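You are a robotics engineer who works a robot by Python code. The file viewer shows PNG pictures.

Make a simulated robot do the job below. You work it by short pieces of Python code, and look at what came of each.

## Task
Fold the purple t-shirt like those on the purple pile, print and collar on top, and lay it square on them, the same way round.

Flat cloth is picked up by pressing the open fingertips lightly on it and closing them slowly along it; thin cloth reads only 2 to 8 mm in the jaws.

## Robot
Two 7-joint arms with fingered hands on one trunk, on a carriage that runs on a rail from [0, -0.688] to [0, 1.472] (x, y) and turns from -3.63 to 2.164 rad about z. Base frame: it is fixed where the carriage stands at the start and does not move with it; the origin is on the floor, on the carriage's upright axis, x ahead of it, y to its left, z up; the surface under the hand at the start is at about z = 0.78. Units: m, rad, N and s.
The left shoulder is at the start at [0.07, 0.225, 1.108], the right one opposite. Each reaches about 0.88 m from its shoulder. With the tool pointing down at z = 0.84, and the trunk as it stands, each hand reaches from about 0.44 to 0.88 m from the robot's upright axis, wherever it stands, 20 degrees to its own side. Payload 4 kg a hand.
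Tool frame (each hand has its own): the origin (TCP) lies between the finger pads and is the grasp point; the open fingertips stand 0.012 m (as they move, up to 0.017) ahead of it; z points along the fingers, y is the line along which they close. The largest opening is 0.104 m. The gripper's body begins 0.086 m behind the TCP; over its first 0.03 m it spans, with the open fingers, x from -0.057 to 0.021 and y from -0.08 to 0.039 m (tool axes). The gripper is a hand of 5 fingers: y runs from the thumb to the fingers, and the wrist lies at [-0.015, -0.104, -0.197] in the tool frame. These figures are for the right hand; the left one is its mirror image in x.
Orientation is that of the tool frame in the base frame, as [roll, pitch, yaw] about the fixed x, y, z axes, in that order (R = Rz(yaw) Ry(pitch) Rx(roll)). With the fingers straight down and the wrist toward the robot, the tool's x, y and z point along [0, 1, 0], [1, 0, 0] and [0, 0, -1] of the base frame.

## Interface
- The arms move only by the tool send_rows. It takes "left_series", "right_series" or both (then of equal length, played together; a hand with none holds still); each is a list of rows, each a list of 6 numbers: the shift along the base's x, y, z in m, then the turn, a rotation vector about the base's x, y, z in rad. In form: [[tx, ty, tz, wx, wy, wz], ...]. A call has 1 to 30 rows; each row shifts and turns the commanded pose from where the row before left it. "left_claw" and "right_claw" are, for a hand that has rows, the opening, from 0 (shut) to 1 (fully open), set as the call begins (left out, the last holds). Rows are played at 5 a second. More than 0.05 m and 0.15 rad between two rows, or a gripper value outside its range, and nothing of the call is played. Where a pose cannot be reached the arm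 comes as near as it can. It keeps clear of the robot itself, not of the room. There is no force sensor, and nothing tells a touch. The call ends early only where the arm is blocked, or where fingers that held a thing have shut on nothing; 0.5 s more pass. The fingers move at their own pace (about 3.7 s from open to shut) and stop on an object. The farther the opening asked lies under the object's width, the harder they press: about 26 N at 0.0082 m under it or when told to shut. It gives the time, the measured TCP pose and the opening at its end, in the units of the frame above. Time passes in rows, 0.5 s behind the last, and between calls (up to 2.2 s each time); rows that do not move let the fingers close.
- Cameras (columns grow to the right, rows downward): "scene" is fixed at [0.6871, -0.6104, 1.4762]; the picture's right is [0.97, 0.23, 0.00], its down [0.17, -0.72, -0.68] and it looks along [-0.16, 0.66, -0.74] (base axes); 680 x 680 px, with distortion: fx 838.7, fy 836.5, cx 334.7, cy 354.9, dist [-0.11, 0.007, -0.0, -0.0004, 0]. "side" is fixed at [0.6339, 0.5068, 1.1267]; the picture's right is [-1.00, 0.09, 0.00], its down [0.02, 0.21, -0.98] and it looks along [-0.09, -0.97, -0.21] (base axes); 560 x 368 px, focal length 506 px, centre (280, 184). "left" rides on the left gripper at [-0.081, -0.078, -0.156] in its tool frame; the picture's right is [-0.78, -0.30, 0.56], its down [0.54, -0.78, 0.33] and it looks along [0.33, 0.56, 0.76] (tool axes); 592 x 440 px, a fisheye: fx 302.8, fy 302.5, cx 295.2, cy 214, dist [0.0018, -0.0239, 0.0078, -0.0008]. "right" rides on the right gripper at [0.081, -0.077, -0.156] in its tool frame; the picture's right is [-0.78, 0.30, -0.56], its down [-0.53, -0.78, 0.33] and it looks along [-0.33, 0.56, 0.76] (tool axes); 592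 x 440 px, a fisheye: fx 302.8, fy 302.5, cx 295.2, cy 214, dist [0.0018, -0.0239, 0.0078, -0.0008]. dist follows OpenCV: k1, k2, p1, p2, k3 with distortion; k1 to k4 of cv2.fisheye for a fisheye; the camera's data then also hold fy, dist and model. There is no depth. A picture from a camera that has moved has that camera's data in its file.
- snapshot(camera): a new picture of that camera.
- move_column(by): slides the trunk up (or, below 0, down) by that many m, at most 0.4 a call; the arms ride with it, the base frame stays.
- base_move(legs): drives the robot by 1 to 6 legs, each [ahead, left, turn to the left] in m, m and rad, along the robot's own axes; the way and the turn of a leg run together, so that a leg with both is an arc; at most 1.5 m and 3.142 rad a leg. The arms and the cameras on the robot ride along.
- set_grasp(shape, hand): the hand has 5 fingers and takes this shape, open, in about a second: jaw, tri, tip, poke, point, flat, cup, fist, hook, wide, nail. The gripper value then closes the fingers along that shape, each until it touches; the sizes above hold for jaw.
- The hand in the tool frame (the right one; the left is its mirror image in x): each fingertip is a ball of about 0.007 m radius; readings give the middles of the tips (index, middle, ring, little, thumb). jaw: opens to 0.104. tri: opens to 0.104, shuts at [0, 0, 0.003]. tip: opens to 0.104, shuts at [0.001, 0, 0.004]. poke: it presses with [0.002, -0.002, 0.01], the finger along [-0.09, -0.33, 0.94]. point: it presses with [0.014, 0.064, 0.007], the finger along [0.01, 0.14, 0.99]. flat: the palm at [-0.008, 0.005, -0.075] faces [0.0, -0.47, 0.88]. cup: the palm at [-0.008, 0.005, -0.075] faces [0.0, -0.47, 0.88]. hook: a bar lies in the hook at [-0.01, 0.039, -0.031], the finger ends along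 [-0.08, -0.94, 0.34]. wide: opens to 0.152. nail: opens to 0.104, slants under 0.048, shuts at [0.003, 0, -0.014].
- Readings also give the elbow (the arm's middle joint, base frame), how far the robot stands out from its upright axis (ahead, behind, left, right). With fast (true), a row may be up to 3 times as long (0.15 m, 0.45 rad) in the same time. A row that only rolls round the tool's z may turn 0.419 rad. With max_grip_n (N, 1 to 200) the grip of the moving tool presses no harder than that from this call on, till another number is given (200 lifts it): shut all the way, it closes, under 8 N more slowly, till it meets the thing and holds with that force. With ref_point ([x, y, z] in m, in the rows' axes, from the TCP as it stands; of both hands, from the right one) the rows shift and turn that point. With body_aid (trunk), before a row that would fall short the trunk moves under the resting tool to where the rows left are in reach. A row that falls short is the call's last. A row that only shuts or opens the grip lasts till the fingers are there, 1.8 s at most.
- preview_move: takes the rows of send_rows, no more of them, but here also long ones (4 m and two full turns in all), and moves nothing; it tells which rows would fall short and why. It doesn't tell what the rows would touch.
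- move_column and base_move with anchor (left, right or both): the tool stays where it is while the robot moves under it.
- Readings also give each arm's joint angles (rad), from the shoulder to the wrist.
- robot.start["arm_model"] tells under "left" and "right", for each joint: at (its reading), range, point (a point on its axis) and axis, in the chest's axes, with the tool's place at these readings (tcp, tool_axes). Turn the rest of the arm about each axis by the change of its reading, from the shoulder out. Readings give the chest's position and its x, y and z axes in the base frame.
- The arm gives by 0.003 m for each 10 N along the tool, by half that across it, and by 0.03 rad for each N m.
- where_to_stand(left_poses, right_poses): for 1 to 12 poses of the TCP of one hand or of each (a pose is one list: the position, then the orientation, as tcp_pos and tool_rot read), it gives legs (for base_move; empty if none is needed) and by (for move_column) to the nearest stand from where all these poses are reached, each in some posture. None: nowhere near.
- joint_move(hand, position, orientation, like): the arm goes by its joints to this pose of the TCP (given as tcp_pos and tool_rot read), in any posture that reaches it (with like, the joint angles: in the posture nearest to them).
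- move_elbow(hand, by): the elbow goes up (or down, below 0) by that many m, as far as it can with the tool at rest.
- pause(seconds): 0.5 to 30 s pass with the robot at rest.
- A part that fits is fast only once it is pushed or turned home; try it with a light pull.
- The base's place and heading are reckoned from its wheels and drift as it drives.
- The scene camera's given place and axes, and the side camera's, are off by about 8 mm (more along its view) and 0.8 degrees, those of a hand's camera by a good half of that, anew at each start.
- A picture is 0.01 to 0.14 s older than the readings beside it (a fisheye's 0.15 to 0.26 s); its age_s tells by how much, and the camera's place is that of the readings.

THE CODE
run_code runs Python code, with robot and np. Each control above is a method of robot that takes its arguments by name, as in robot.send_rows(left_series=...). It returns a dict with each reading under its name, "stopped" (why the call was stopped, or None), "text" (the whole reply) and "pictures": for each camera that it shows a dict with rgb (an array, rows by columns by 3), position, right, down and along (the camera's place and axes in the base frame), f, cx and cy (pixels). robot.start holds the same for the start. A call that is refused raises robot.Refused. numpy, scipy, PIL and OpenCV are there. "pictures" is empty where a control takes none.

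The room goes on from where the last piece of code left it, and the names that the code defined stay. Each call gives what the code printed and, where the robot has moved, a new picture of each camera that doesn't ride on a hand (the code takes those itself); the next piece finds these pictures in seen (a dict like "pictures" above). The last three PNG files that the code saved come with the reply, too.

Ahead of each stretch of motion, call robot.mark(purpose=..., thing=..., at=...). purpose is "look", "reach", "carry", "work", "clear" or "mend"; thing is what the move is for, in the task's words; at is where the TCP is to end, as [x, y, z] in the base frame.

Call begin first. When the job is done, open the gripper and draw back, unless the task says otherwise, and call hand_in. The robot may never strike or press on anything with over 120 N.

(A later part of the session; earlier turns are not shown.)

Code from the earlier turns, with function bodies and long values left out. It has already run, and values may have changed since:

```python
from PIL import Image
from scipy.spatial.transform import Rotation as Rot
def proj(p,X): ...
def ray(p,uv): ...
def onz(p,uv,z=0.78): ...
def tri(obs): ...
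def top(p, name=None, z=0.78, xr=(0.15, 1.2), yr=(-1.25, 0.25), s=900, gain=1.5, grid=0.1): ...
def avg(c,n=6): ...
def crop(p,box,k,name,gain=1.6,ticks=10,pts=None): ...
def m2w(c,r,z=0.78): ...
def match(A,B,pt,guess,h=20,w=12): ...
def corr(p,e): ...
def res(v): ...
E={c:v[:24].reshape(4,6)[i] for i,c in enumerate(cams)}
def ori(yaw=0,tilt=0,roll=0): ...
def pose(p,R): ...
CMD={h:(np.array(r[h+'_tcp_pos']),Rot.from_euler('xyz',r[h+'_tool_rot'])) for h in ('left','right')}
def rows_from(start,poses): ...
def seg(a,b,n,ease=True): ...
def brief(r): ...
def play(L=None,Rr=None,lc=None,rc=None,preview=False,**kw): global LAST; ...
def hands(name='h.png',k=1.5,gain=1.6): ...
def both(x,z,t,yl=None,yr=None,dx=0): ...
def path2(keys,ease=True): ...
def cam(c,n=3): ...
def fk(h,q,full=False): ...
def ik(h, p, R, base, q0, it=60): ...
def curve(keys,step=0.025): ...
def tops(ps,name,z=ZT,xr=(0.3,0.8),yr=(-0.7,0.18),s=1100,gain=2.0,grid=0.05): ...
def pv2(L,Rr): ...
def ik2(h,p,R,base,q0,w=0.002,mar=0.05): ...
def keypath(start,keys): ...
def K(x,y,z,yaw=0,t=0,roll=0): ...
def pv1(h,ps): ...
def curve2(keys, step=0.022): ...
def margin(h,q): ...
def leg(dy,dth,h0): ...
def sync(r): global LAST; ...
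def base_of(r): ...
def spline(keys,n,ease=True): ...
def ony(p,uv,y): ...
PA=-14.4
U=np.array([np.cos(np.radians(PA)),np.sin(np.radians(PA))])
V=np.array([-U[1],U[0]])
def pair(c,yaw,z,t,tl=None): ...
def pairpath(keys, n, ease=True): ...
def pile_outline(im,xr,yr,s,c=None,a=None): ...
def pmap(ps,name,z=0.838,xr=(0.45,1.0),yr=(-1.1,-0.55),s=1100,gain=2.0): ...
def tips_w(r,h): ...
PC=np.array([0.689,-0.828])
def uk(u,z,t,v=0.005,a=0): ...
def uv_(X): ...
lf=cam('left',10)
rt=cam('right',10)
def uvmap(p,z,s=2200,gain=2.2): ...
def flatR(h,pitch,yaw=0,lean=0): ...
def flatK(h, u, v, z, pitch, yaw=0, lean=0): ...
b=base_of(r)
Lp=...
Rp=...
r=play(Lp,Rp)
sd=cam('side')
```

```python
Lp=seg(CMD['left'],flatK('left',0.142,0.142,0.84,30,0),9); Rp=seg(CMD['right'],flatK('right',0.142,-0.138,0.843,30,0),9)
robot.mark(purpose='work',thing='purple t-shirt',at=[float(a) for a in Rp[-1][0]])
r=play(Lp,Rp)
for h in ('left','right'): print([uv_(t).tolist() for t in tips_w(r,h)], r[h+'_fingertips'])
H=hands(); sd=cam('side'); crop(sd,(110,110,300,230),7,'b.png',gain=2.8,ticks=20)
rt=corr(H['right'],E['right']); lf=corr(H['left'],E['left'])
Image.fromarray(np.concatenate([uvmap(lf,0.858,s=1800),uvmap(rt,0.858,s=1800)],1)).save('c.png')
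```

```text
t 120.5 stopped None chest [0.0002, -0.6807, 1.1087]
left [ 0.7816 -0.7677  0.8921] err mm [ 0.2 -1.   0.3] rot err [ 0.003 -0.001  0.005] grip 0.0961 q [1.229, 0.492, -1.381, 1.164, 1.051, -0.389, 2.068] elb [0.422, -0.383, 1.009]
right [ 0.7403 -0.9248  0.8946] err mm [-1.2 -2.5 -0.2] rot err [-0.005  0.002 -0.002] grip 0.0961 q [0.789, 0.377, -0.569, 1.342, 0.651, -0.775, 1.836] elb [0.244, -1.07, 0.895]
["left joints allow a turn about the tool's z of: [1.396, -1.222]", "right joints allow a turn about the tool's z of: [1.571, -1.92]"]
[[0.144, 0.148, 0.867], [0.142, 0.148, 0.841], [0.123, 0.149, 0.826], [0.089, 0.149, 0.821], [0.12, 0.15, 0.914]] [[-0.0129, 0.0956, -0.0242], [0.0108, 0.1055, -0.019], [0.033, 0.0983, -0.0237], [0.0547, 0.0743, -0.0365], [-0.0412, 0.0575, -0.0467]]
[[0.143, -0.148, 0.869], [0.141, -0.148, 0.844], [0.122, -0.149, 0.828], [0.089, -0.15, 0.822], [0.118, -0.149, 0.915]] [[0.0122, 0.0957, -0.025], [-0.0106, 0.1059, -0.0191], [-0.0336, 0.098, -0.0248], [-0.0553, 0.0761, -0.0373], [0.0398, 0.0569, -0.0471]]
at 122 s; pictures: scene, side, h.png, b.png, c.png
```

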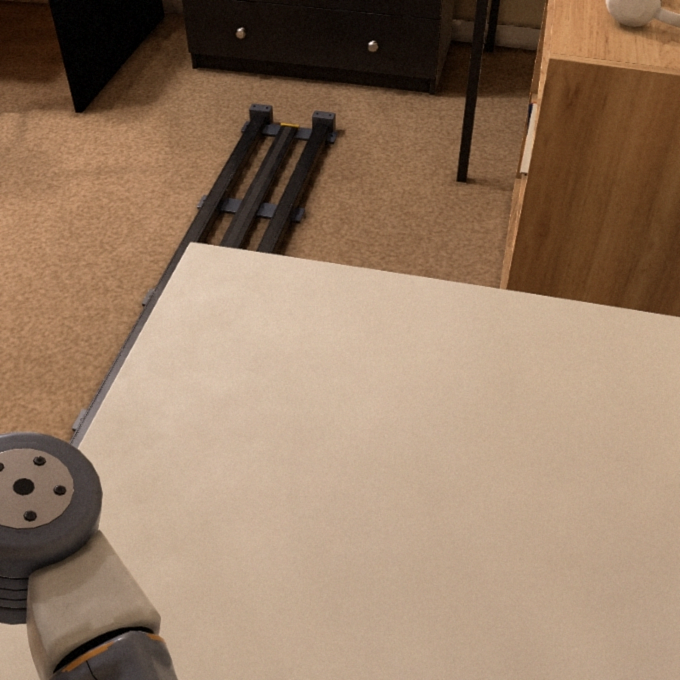

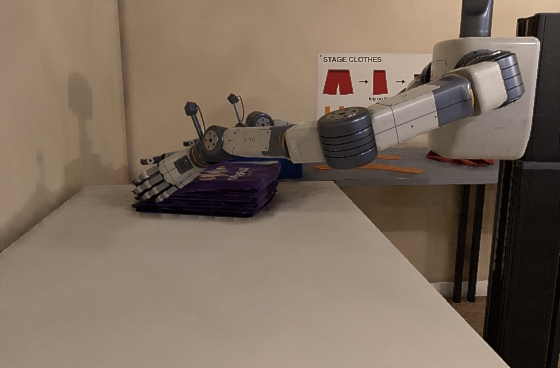

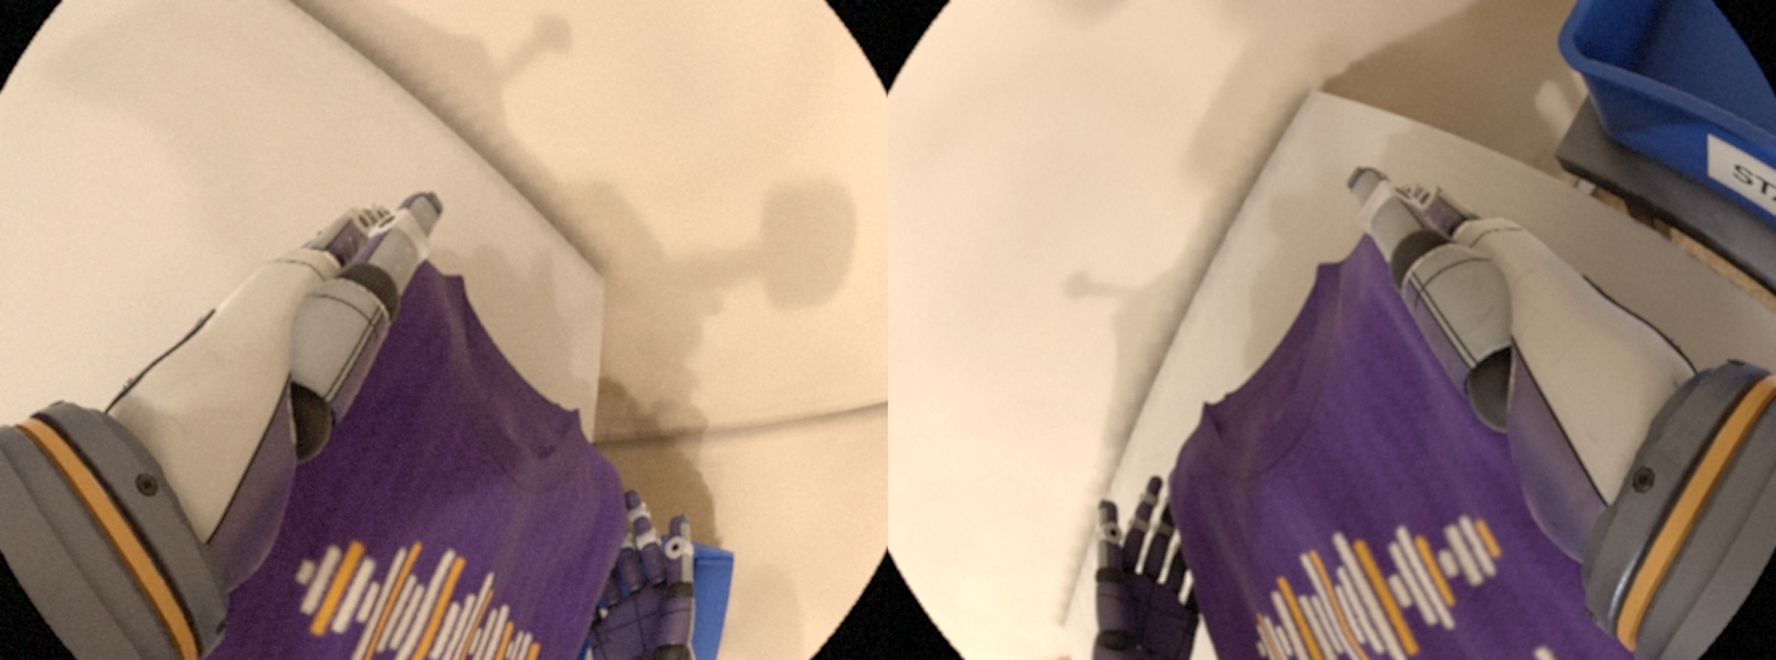

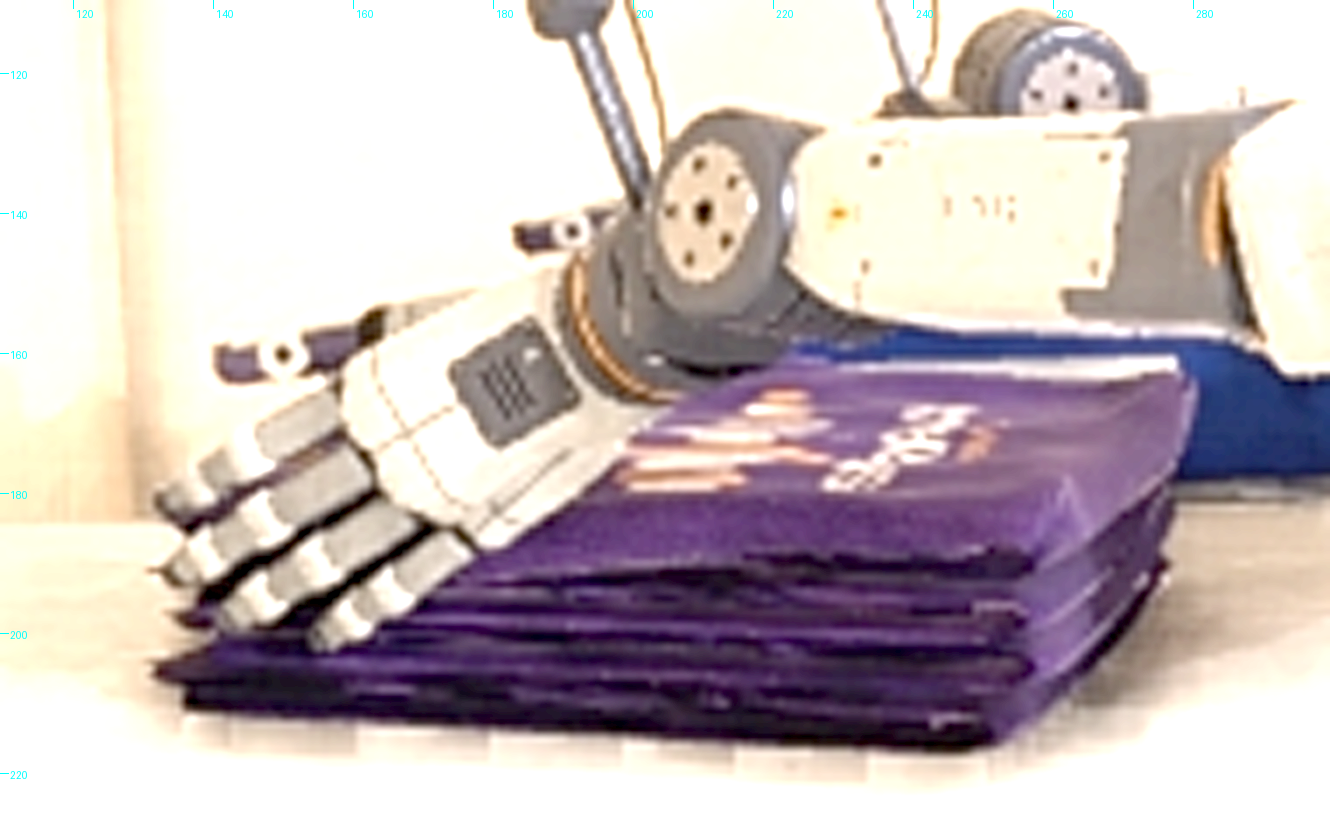

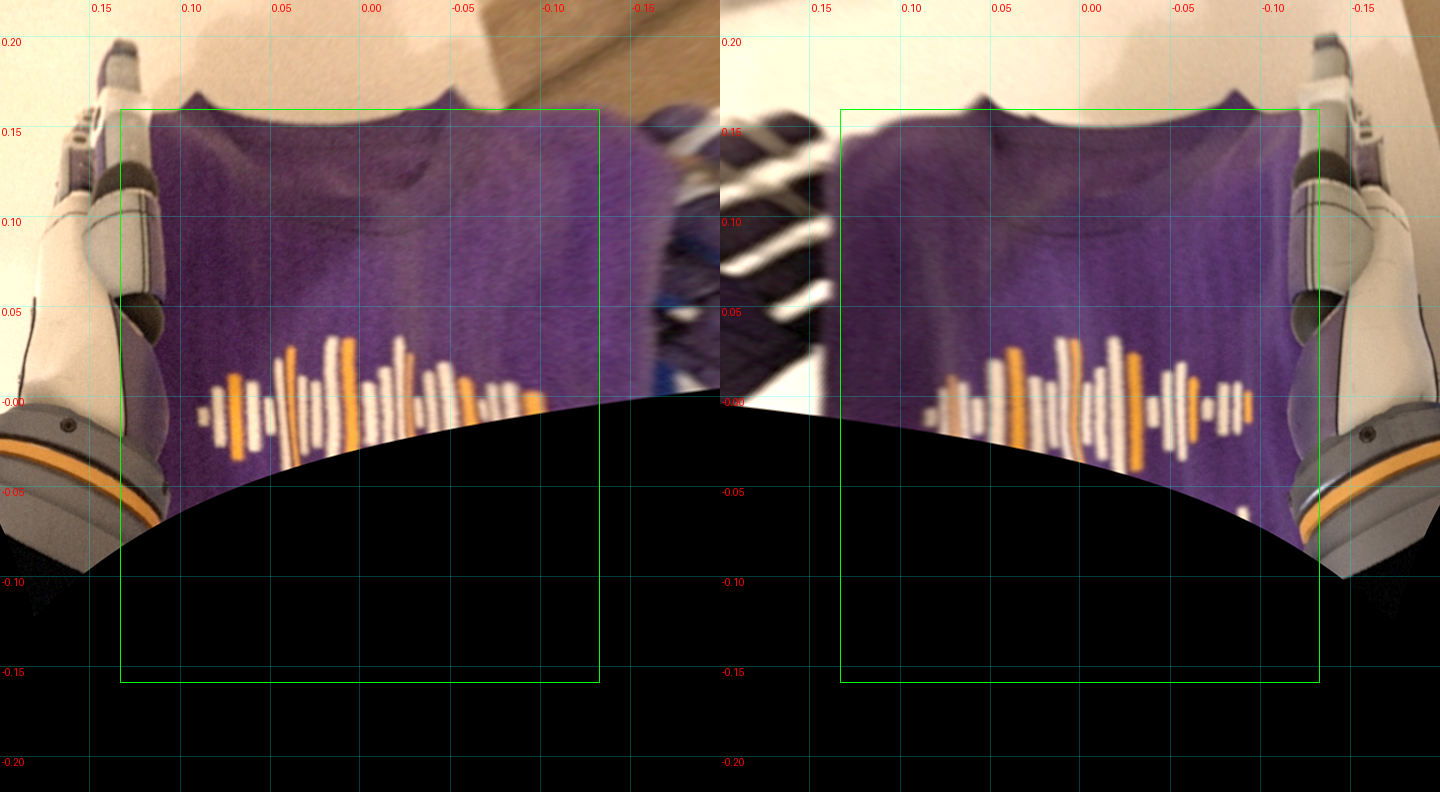

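```python
Lp=seg(CMD['left'],flatK('left',0.142,0.175,0.842,30,2),6); Rp=seg(CMD['right'],flatK('right',0.142,-0.175,0.845,30,2),6)
robot.mark(purpose='clear',thing='purple t-shirt',at=[float(a) for a in Rp[-1][0]])
r=play(Lp,Rp)
H=hands(); sd=cam('side'); 
rt=corr(H['right'],E['right']); lf=corr(H['left'],E['left'])
Image.fromarray(np.concatenate([uvmap(lf,0.855,s=1800),uvmap(rt,0.855,s=1800)],1)).save('c.png')
print(uv_(lf['position']),uv_(rt['position']))
```

```text
t 123.2 stopped None chest [0.0001, -0.6804, 1.1087]
left [ 0.7913 -0.7383  0.8937] err mm [ 0.2 -0.7 -0.1] rot err [ 0.005  0.    -0.005] grip 0.0961 q [1.229, 0.538, -1.374, 1.168, 1.101, -0.382, 2.023] elb [0.418, -0.367, 1.011]
right [ 0.7339 -0.9584  0.8968] err mm [-1. -2. -0.] rot err [0.005 0.004 0.001] grip 0.0961 q [0.77, 0.428, -0.534, 1.358, 0.688, -0.778, 1.822] elb [0.233, -1.085, 0.895]
["left joints allow a turn about the tool's z of: [1.396, -1.222]", "right joints allow a turn about the tool's z of: [1.571, -1.92]"]
[-0.007  0.215  1.037] [-0.011 -0.212  1.038]
at 123 s; pictures: scene, side, h.png, c.png
```

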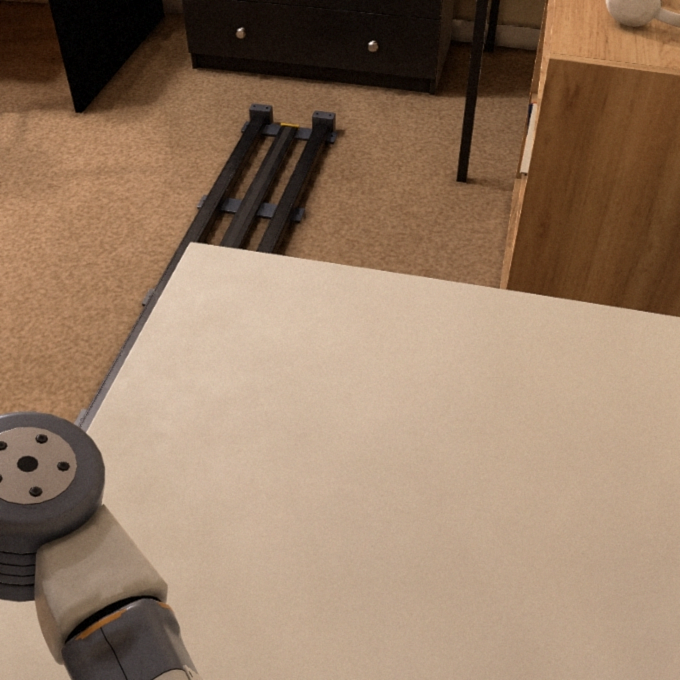

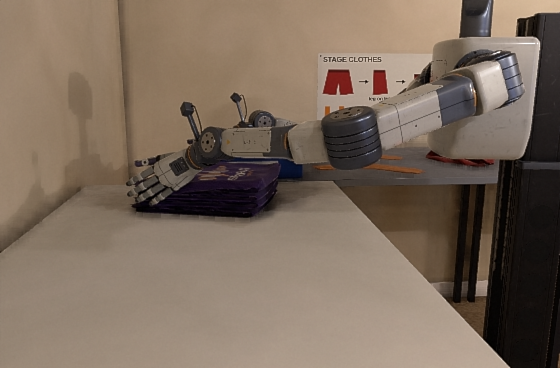

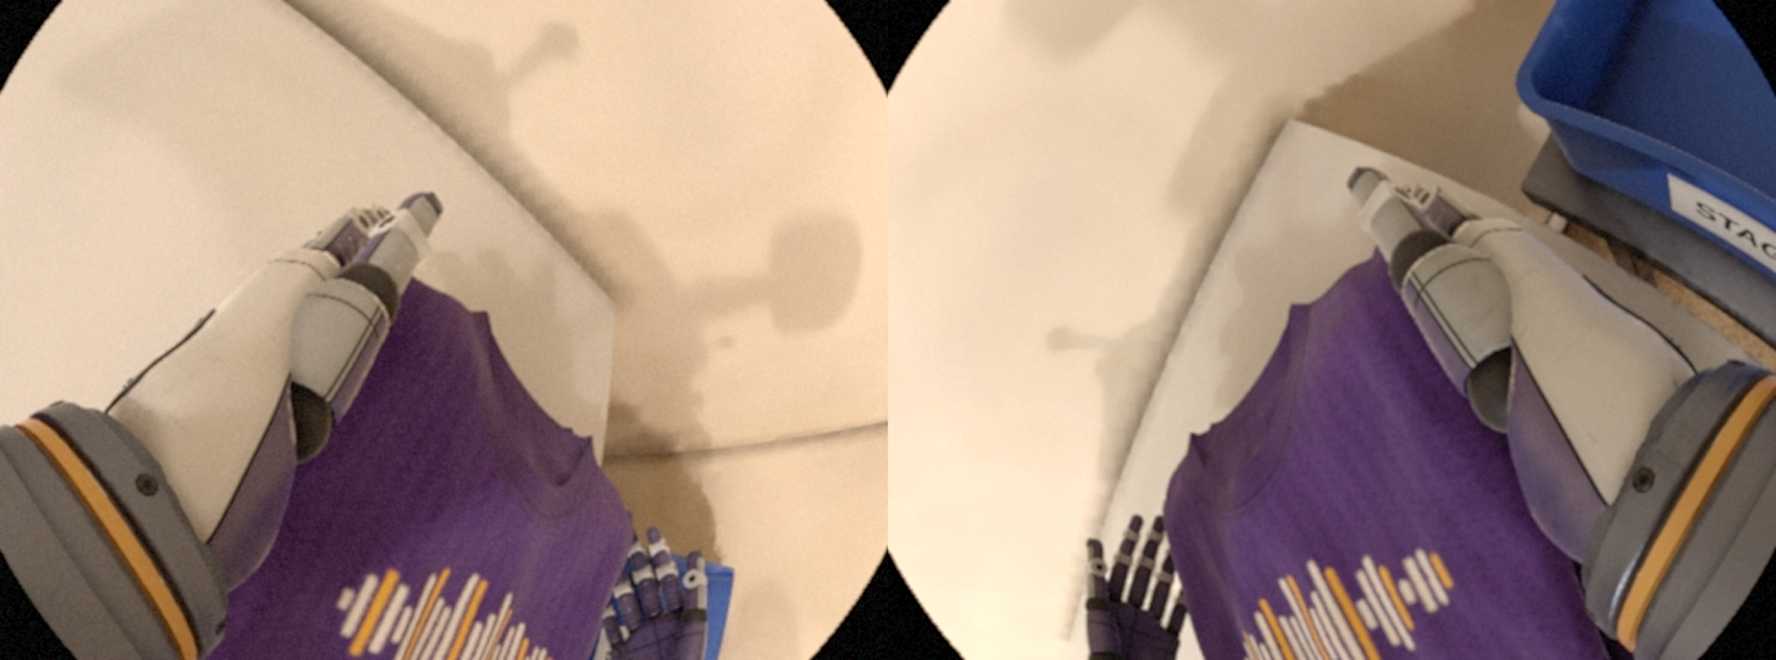

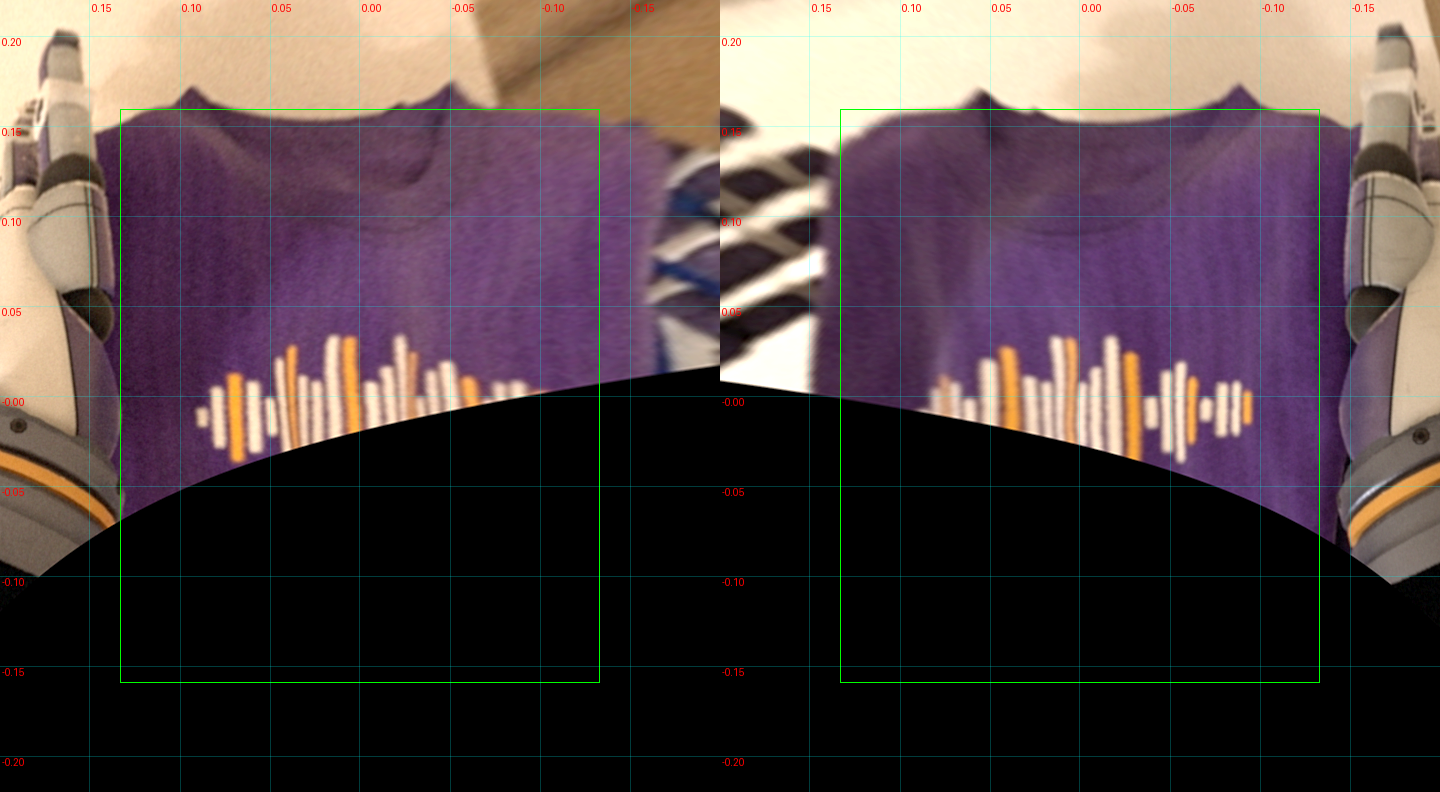

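```python
kl,kr=pair(PC-0.24*U+0.005*V,PA,1.07,10)
kl=(kl[0]+np.r_[0.02*V,0],kl[1]); kr=(kr[0]-np.r_[0.02*V,0],kr[1])
Lp=spline([CMD['left'],flatK('left',0.125,0.185,0.90,30,3),flatK('left',0.05,0.185,0.98,28,3),kl],19)
Rp=spline([CMD['right'],flatK('right',0.125,-0.187,0.90,30,3),flatK('right',0.05,-0.187,0.98,28,3),kr],19)
for ps,h in ((Lp,'left'),(Rp,'right')):
    A=np.array(rows_from(CMD[h],ps)); print(np.linalg.norm(A[:,:3],axis=1).max(),np.linalg.norm(A[:,3:],axis=1).max())
o_=pv2(Lp,Rp); print(o_)
if o_==['every row is in reach']:
    robot.mark(purpose='clear',thing='purple t-shirt',at=[float(a) for a in Rp[-1][0]])
    r=play(Lp,Rp,lc=1,rc=1)
    H=hands(); sd=cam('side',6); crop(sd,(110,140,300,230),7,'b.png',gain=2.8,ticks=20)
    lf=cam('left',6); rt=cam('right',6)
    Image.fromarray(np.concatenate([uvmap(lf,0.853),uvmap(rt,0.853)],1)).save('c.png')
```

```text
0.0369777579775316 0.1363438446028381
0.036236643286080325 0.13561840193535596
['every row is in reach']
t 127.5 stopped None chest [-0.0, -0.6803, 1.1081]
left [ 0.4892 -0.6407  1.0705] err mm [-0.2 -0.2  0.5] rot err [0.002 0.001 0.002] grip 0.0961 q [1.901, 0.923, -1.421, 2.288, 1.241, -1.412, 1.293] elb [0.36, -0.253, 1.182]
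right [ 0.4245 -0.8878  1.0699] err mm [-1.7 -1.3 -0.1] rot err [-0.    -0.002 -0.007] grip 0.0961 q [1.67, 0.763, -1.131, 2.347, 1.129, -1.857, 1.492] elb [0.242, -1.178, 1.142]
["left joints allow a turn about the tool's z of: [4.014, -2.443]", "right joints allow a turn about the tool's z of: [2.094, -4.363]"]
at 128 s; pictures: scene, side, h.png, b.png, c.png
```

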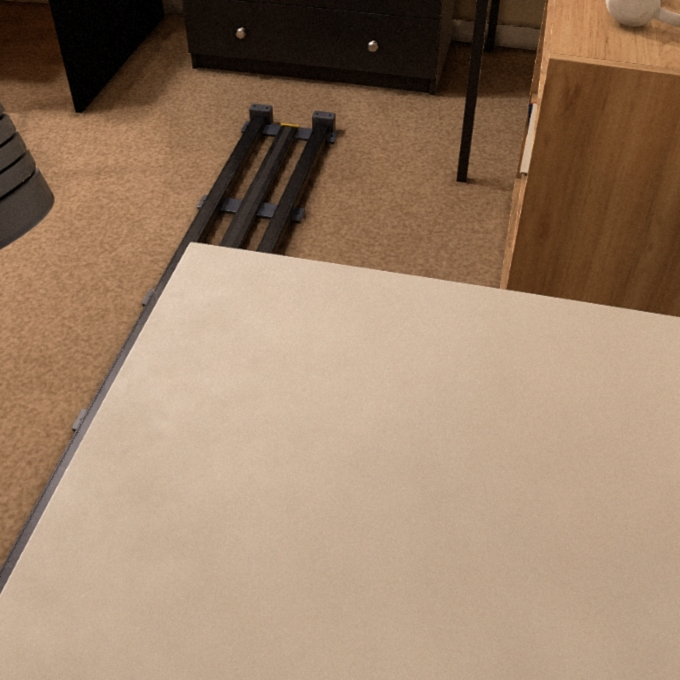

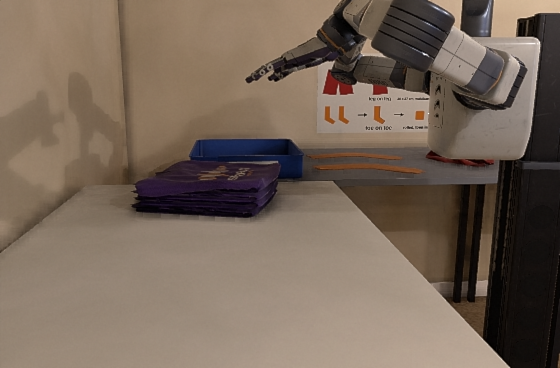

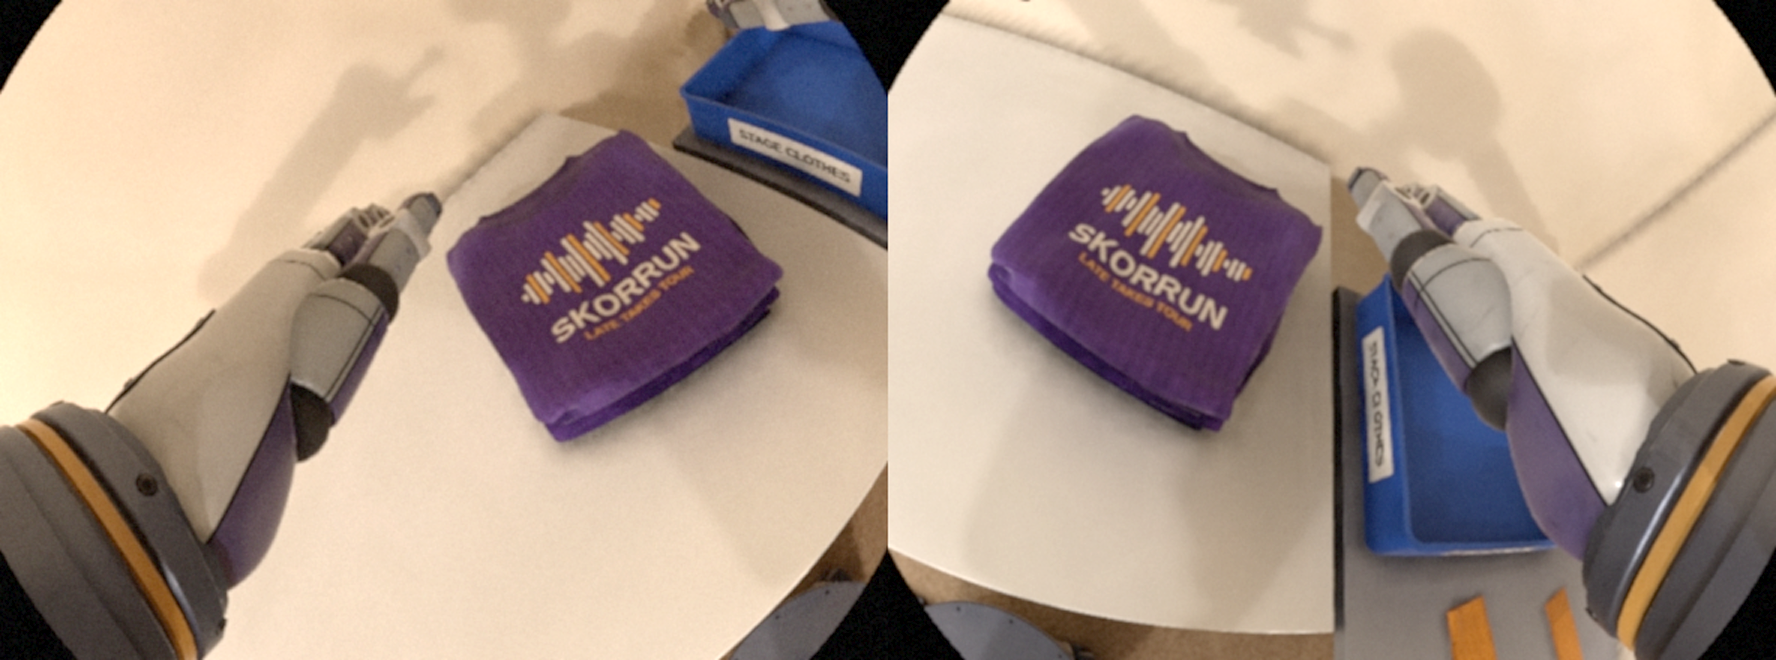

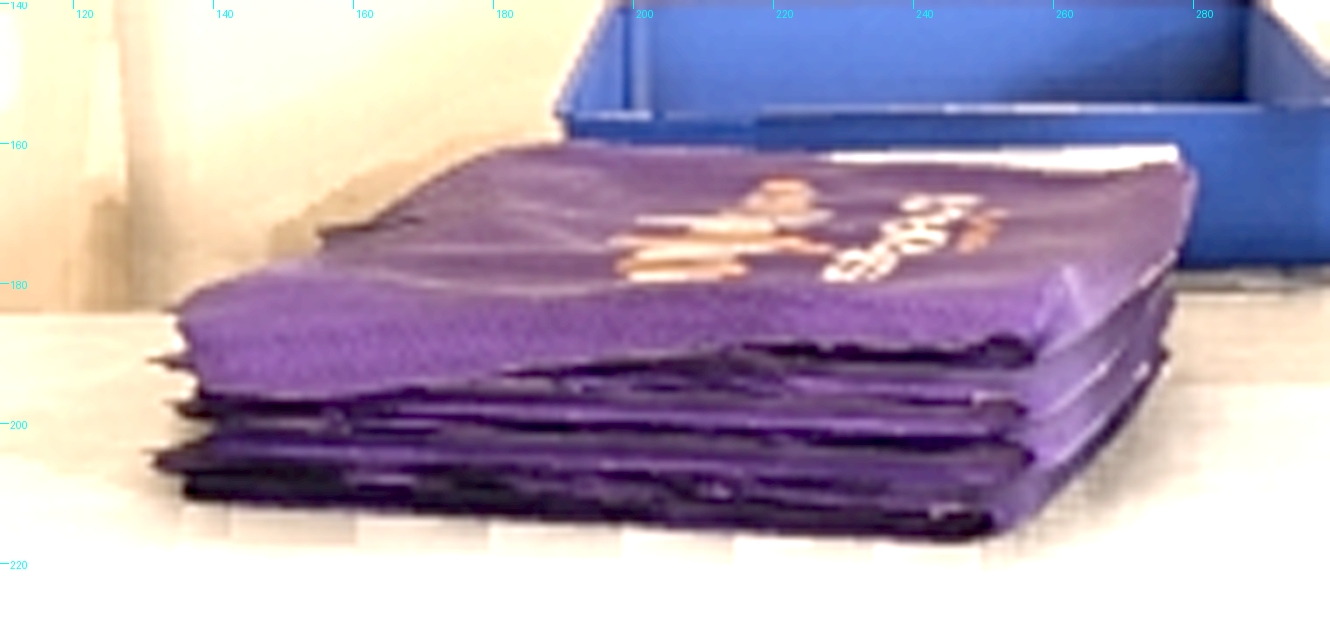

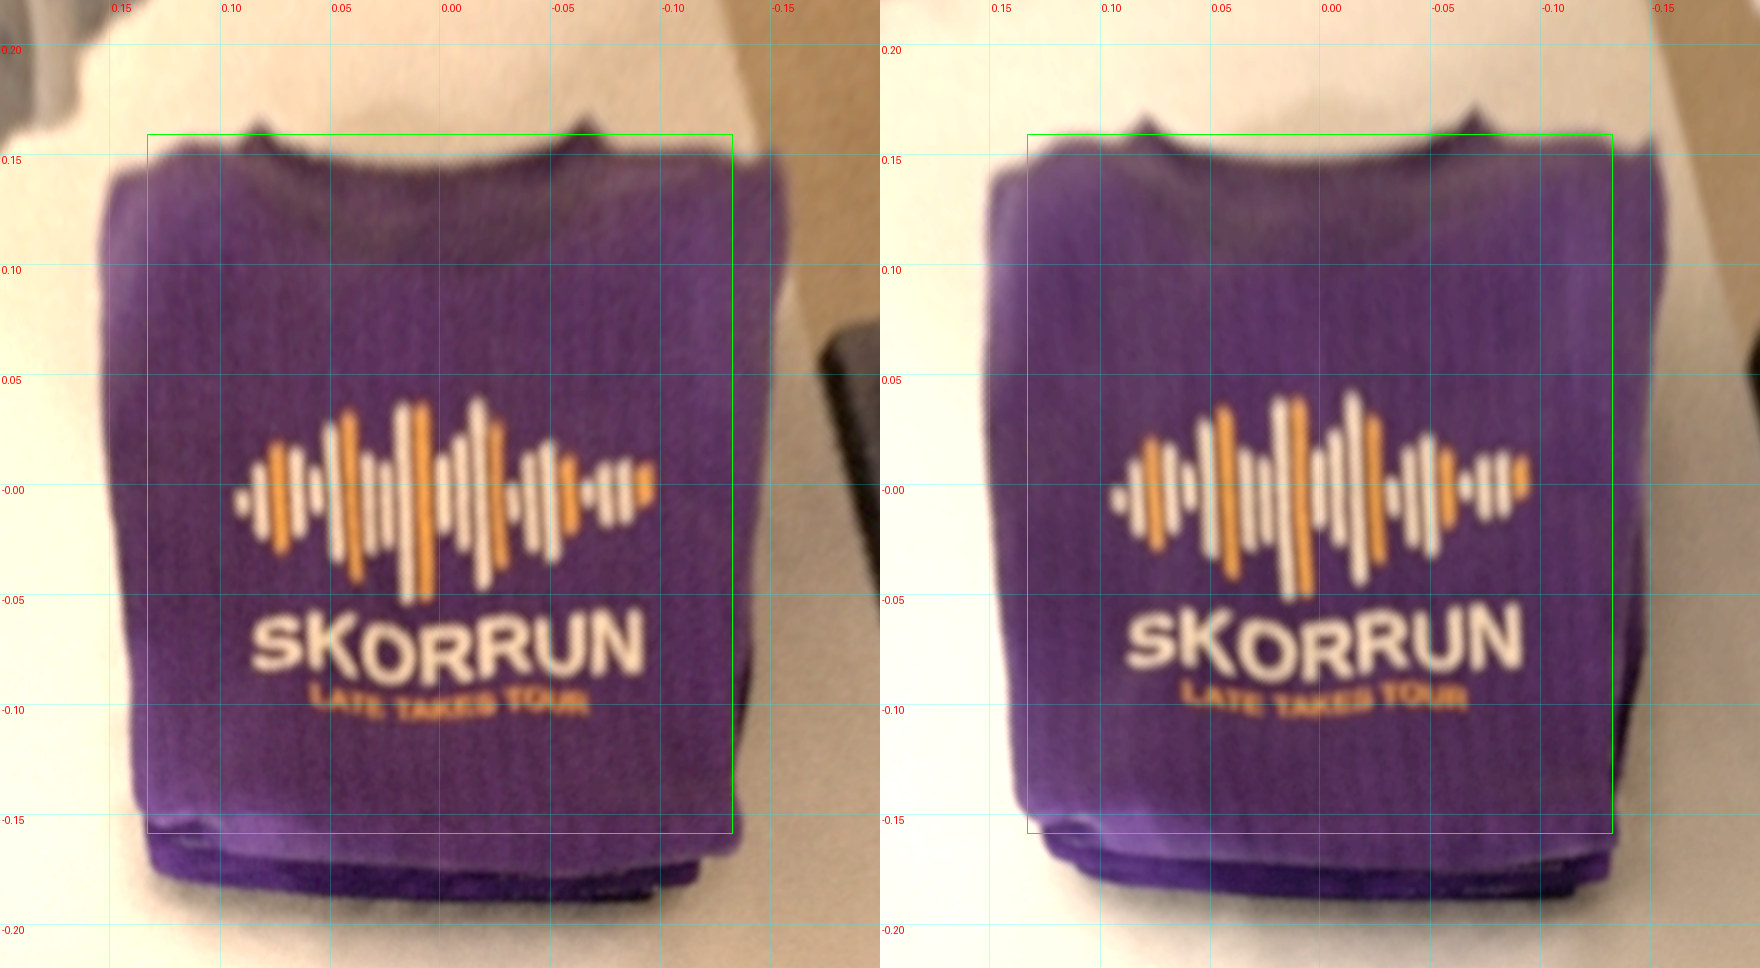

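Request:
hand_in()

```text
Handed in.
```

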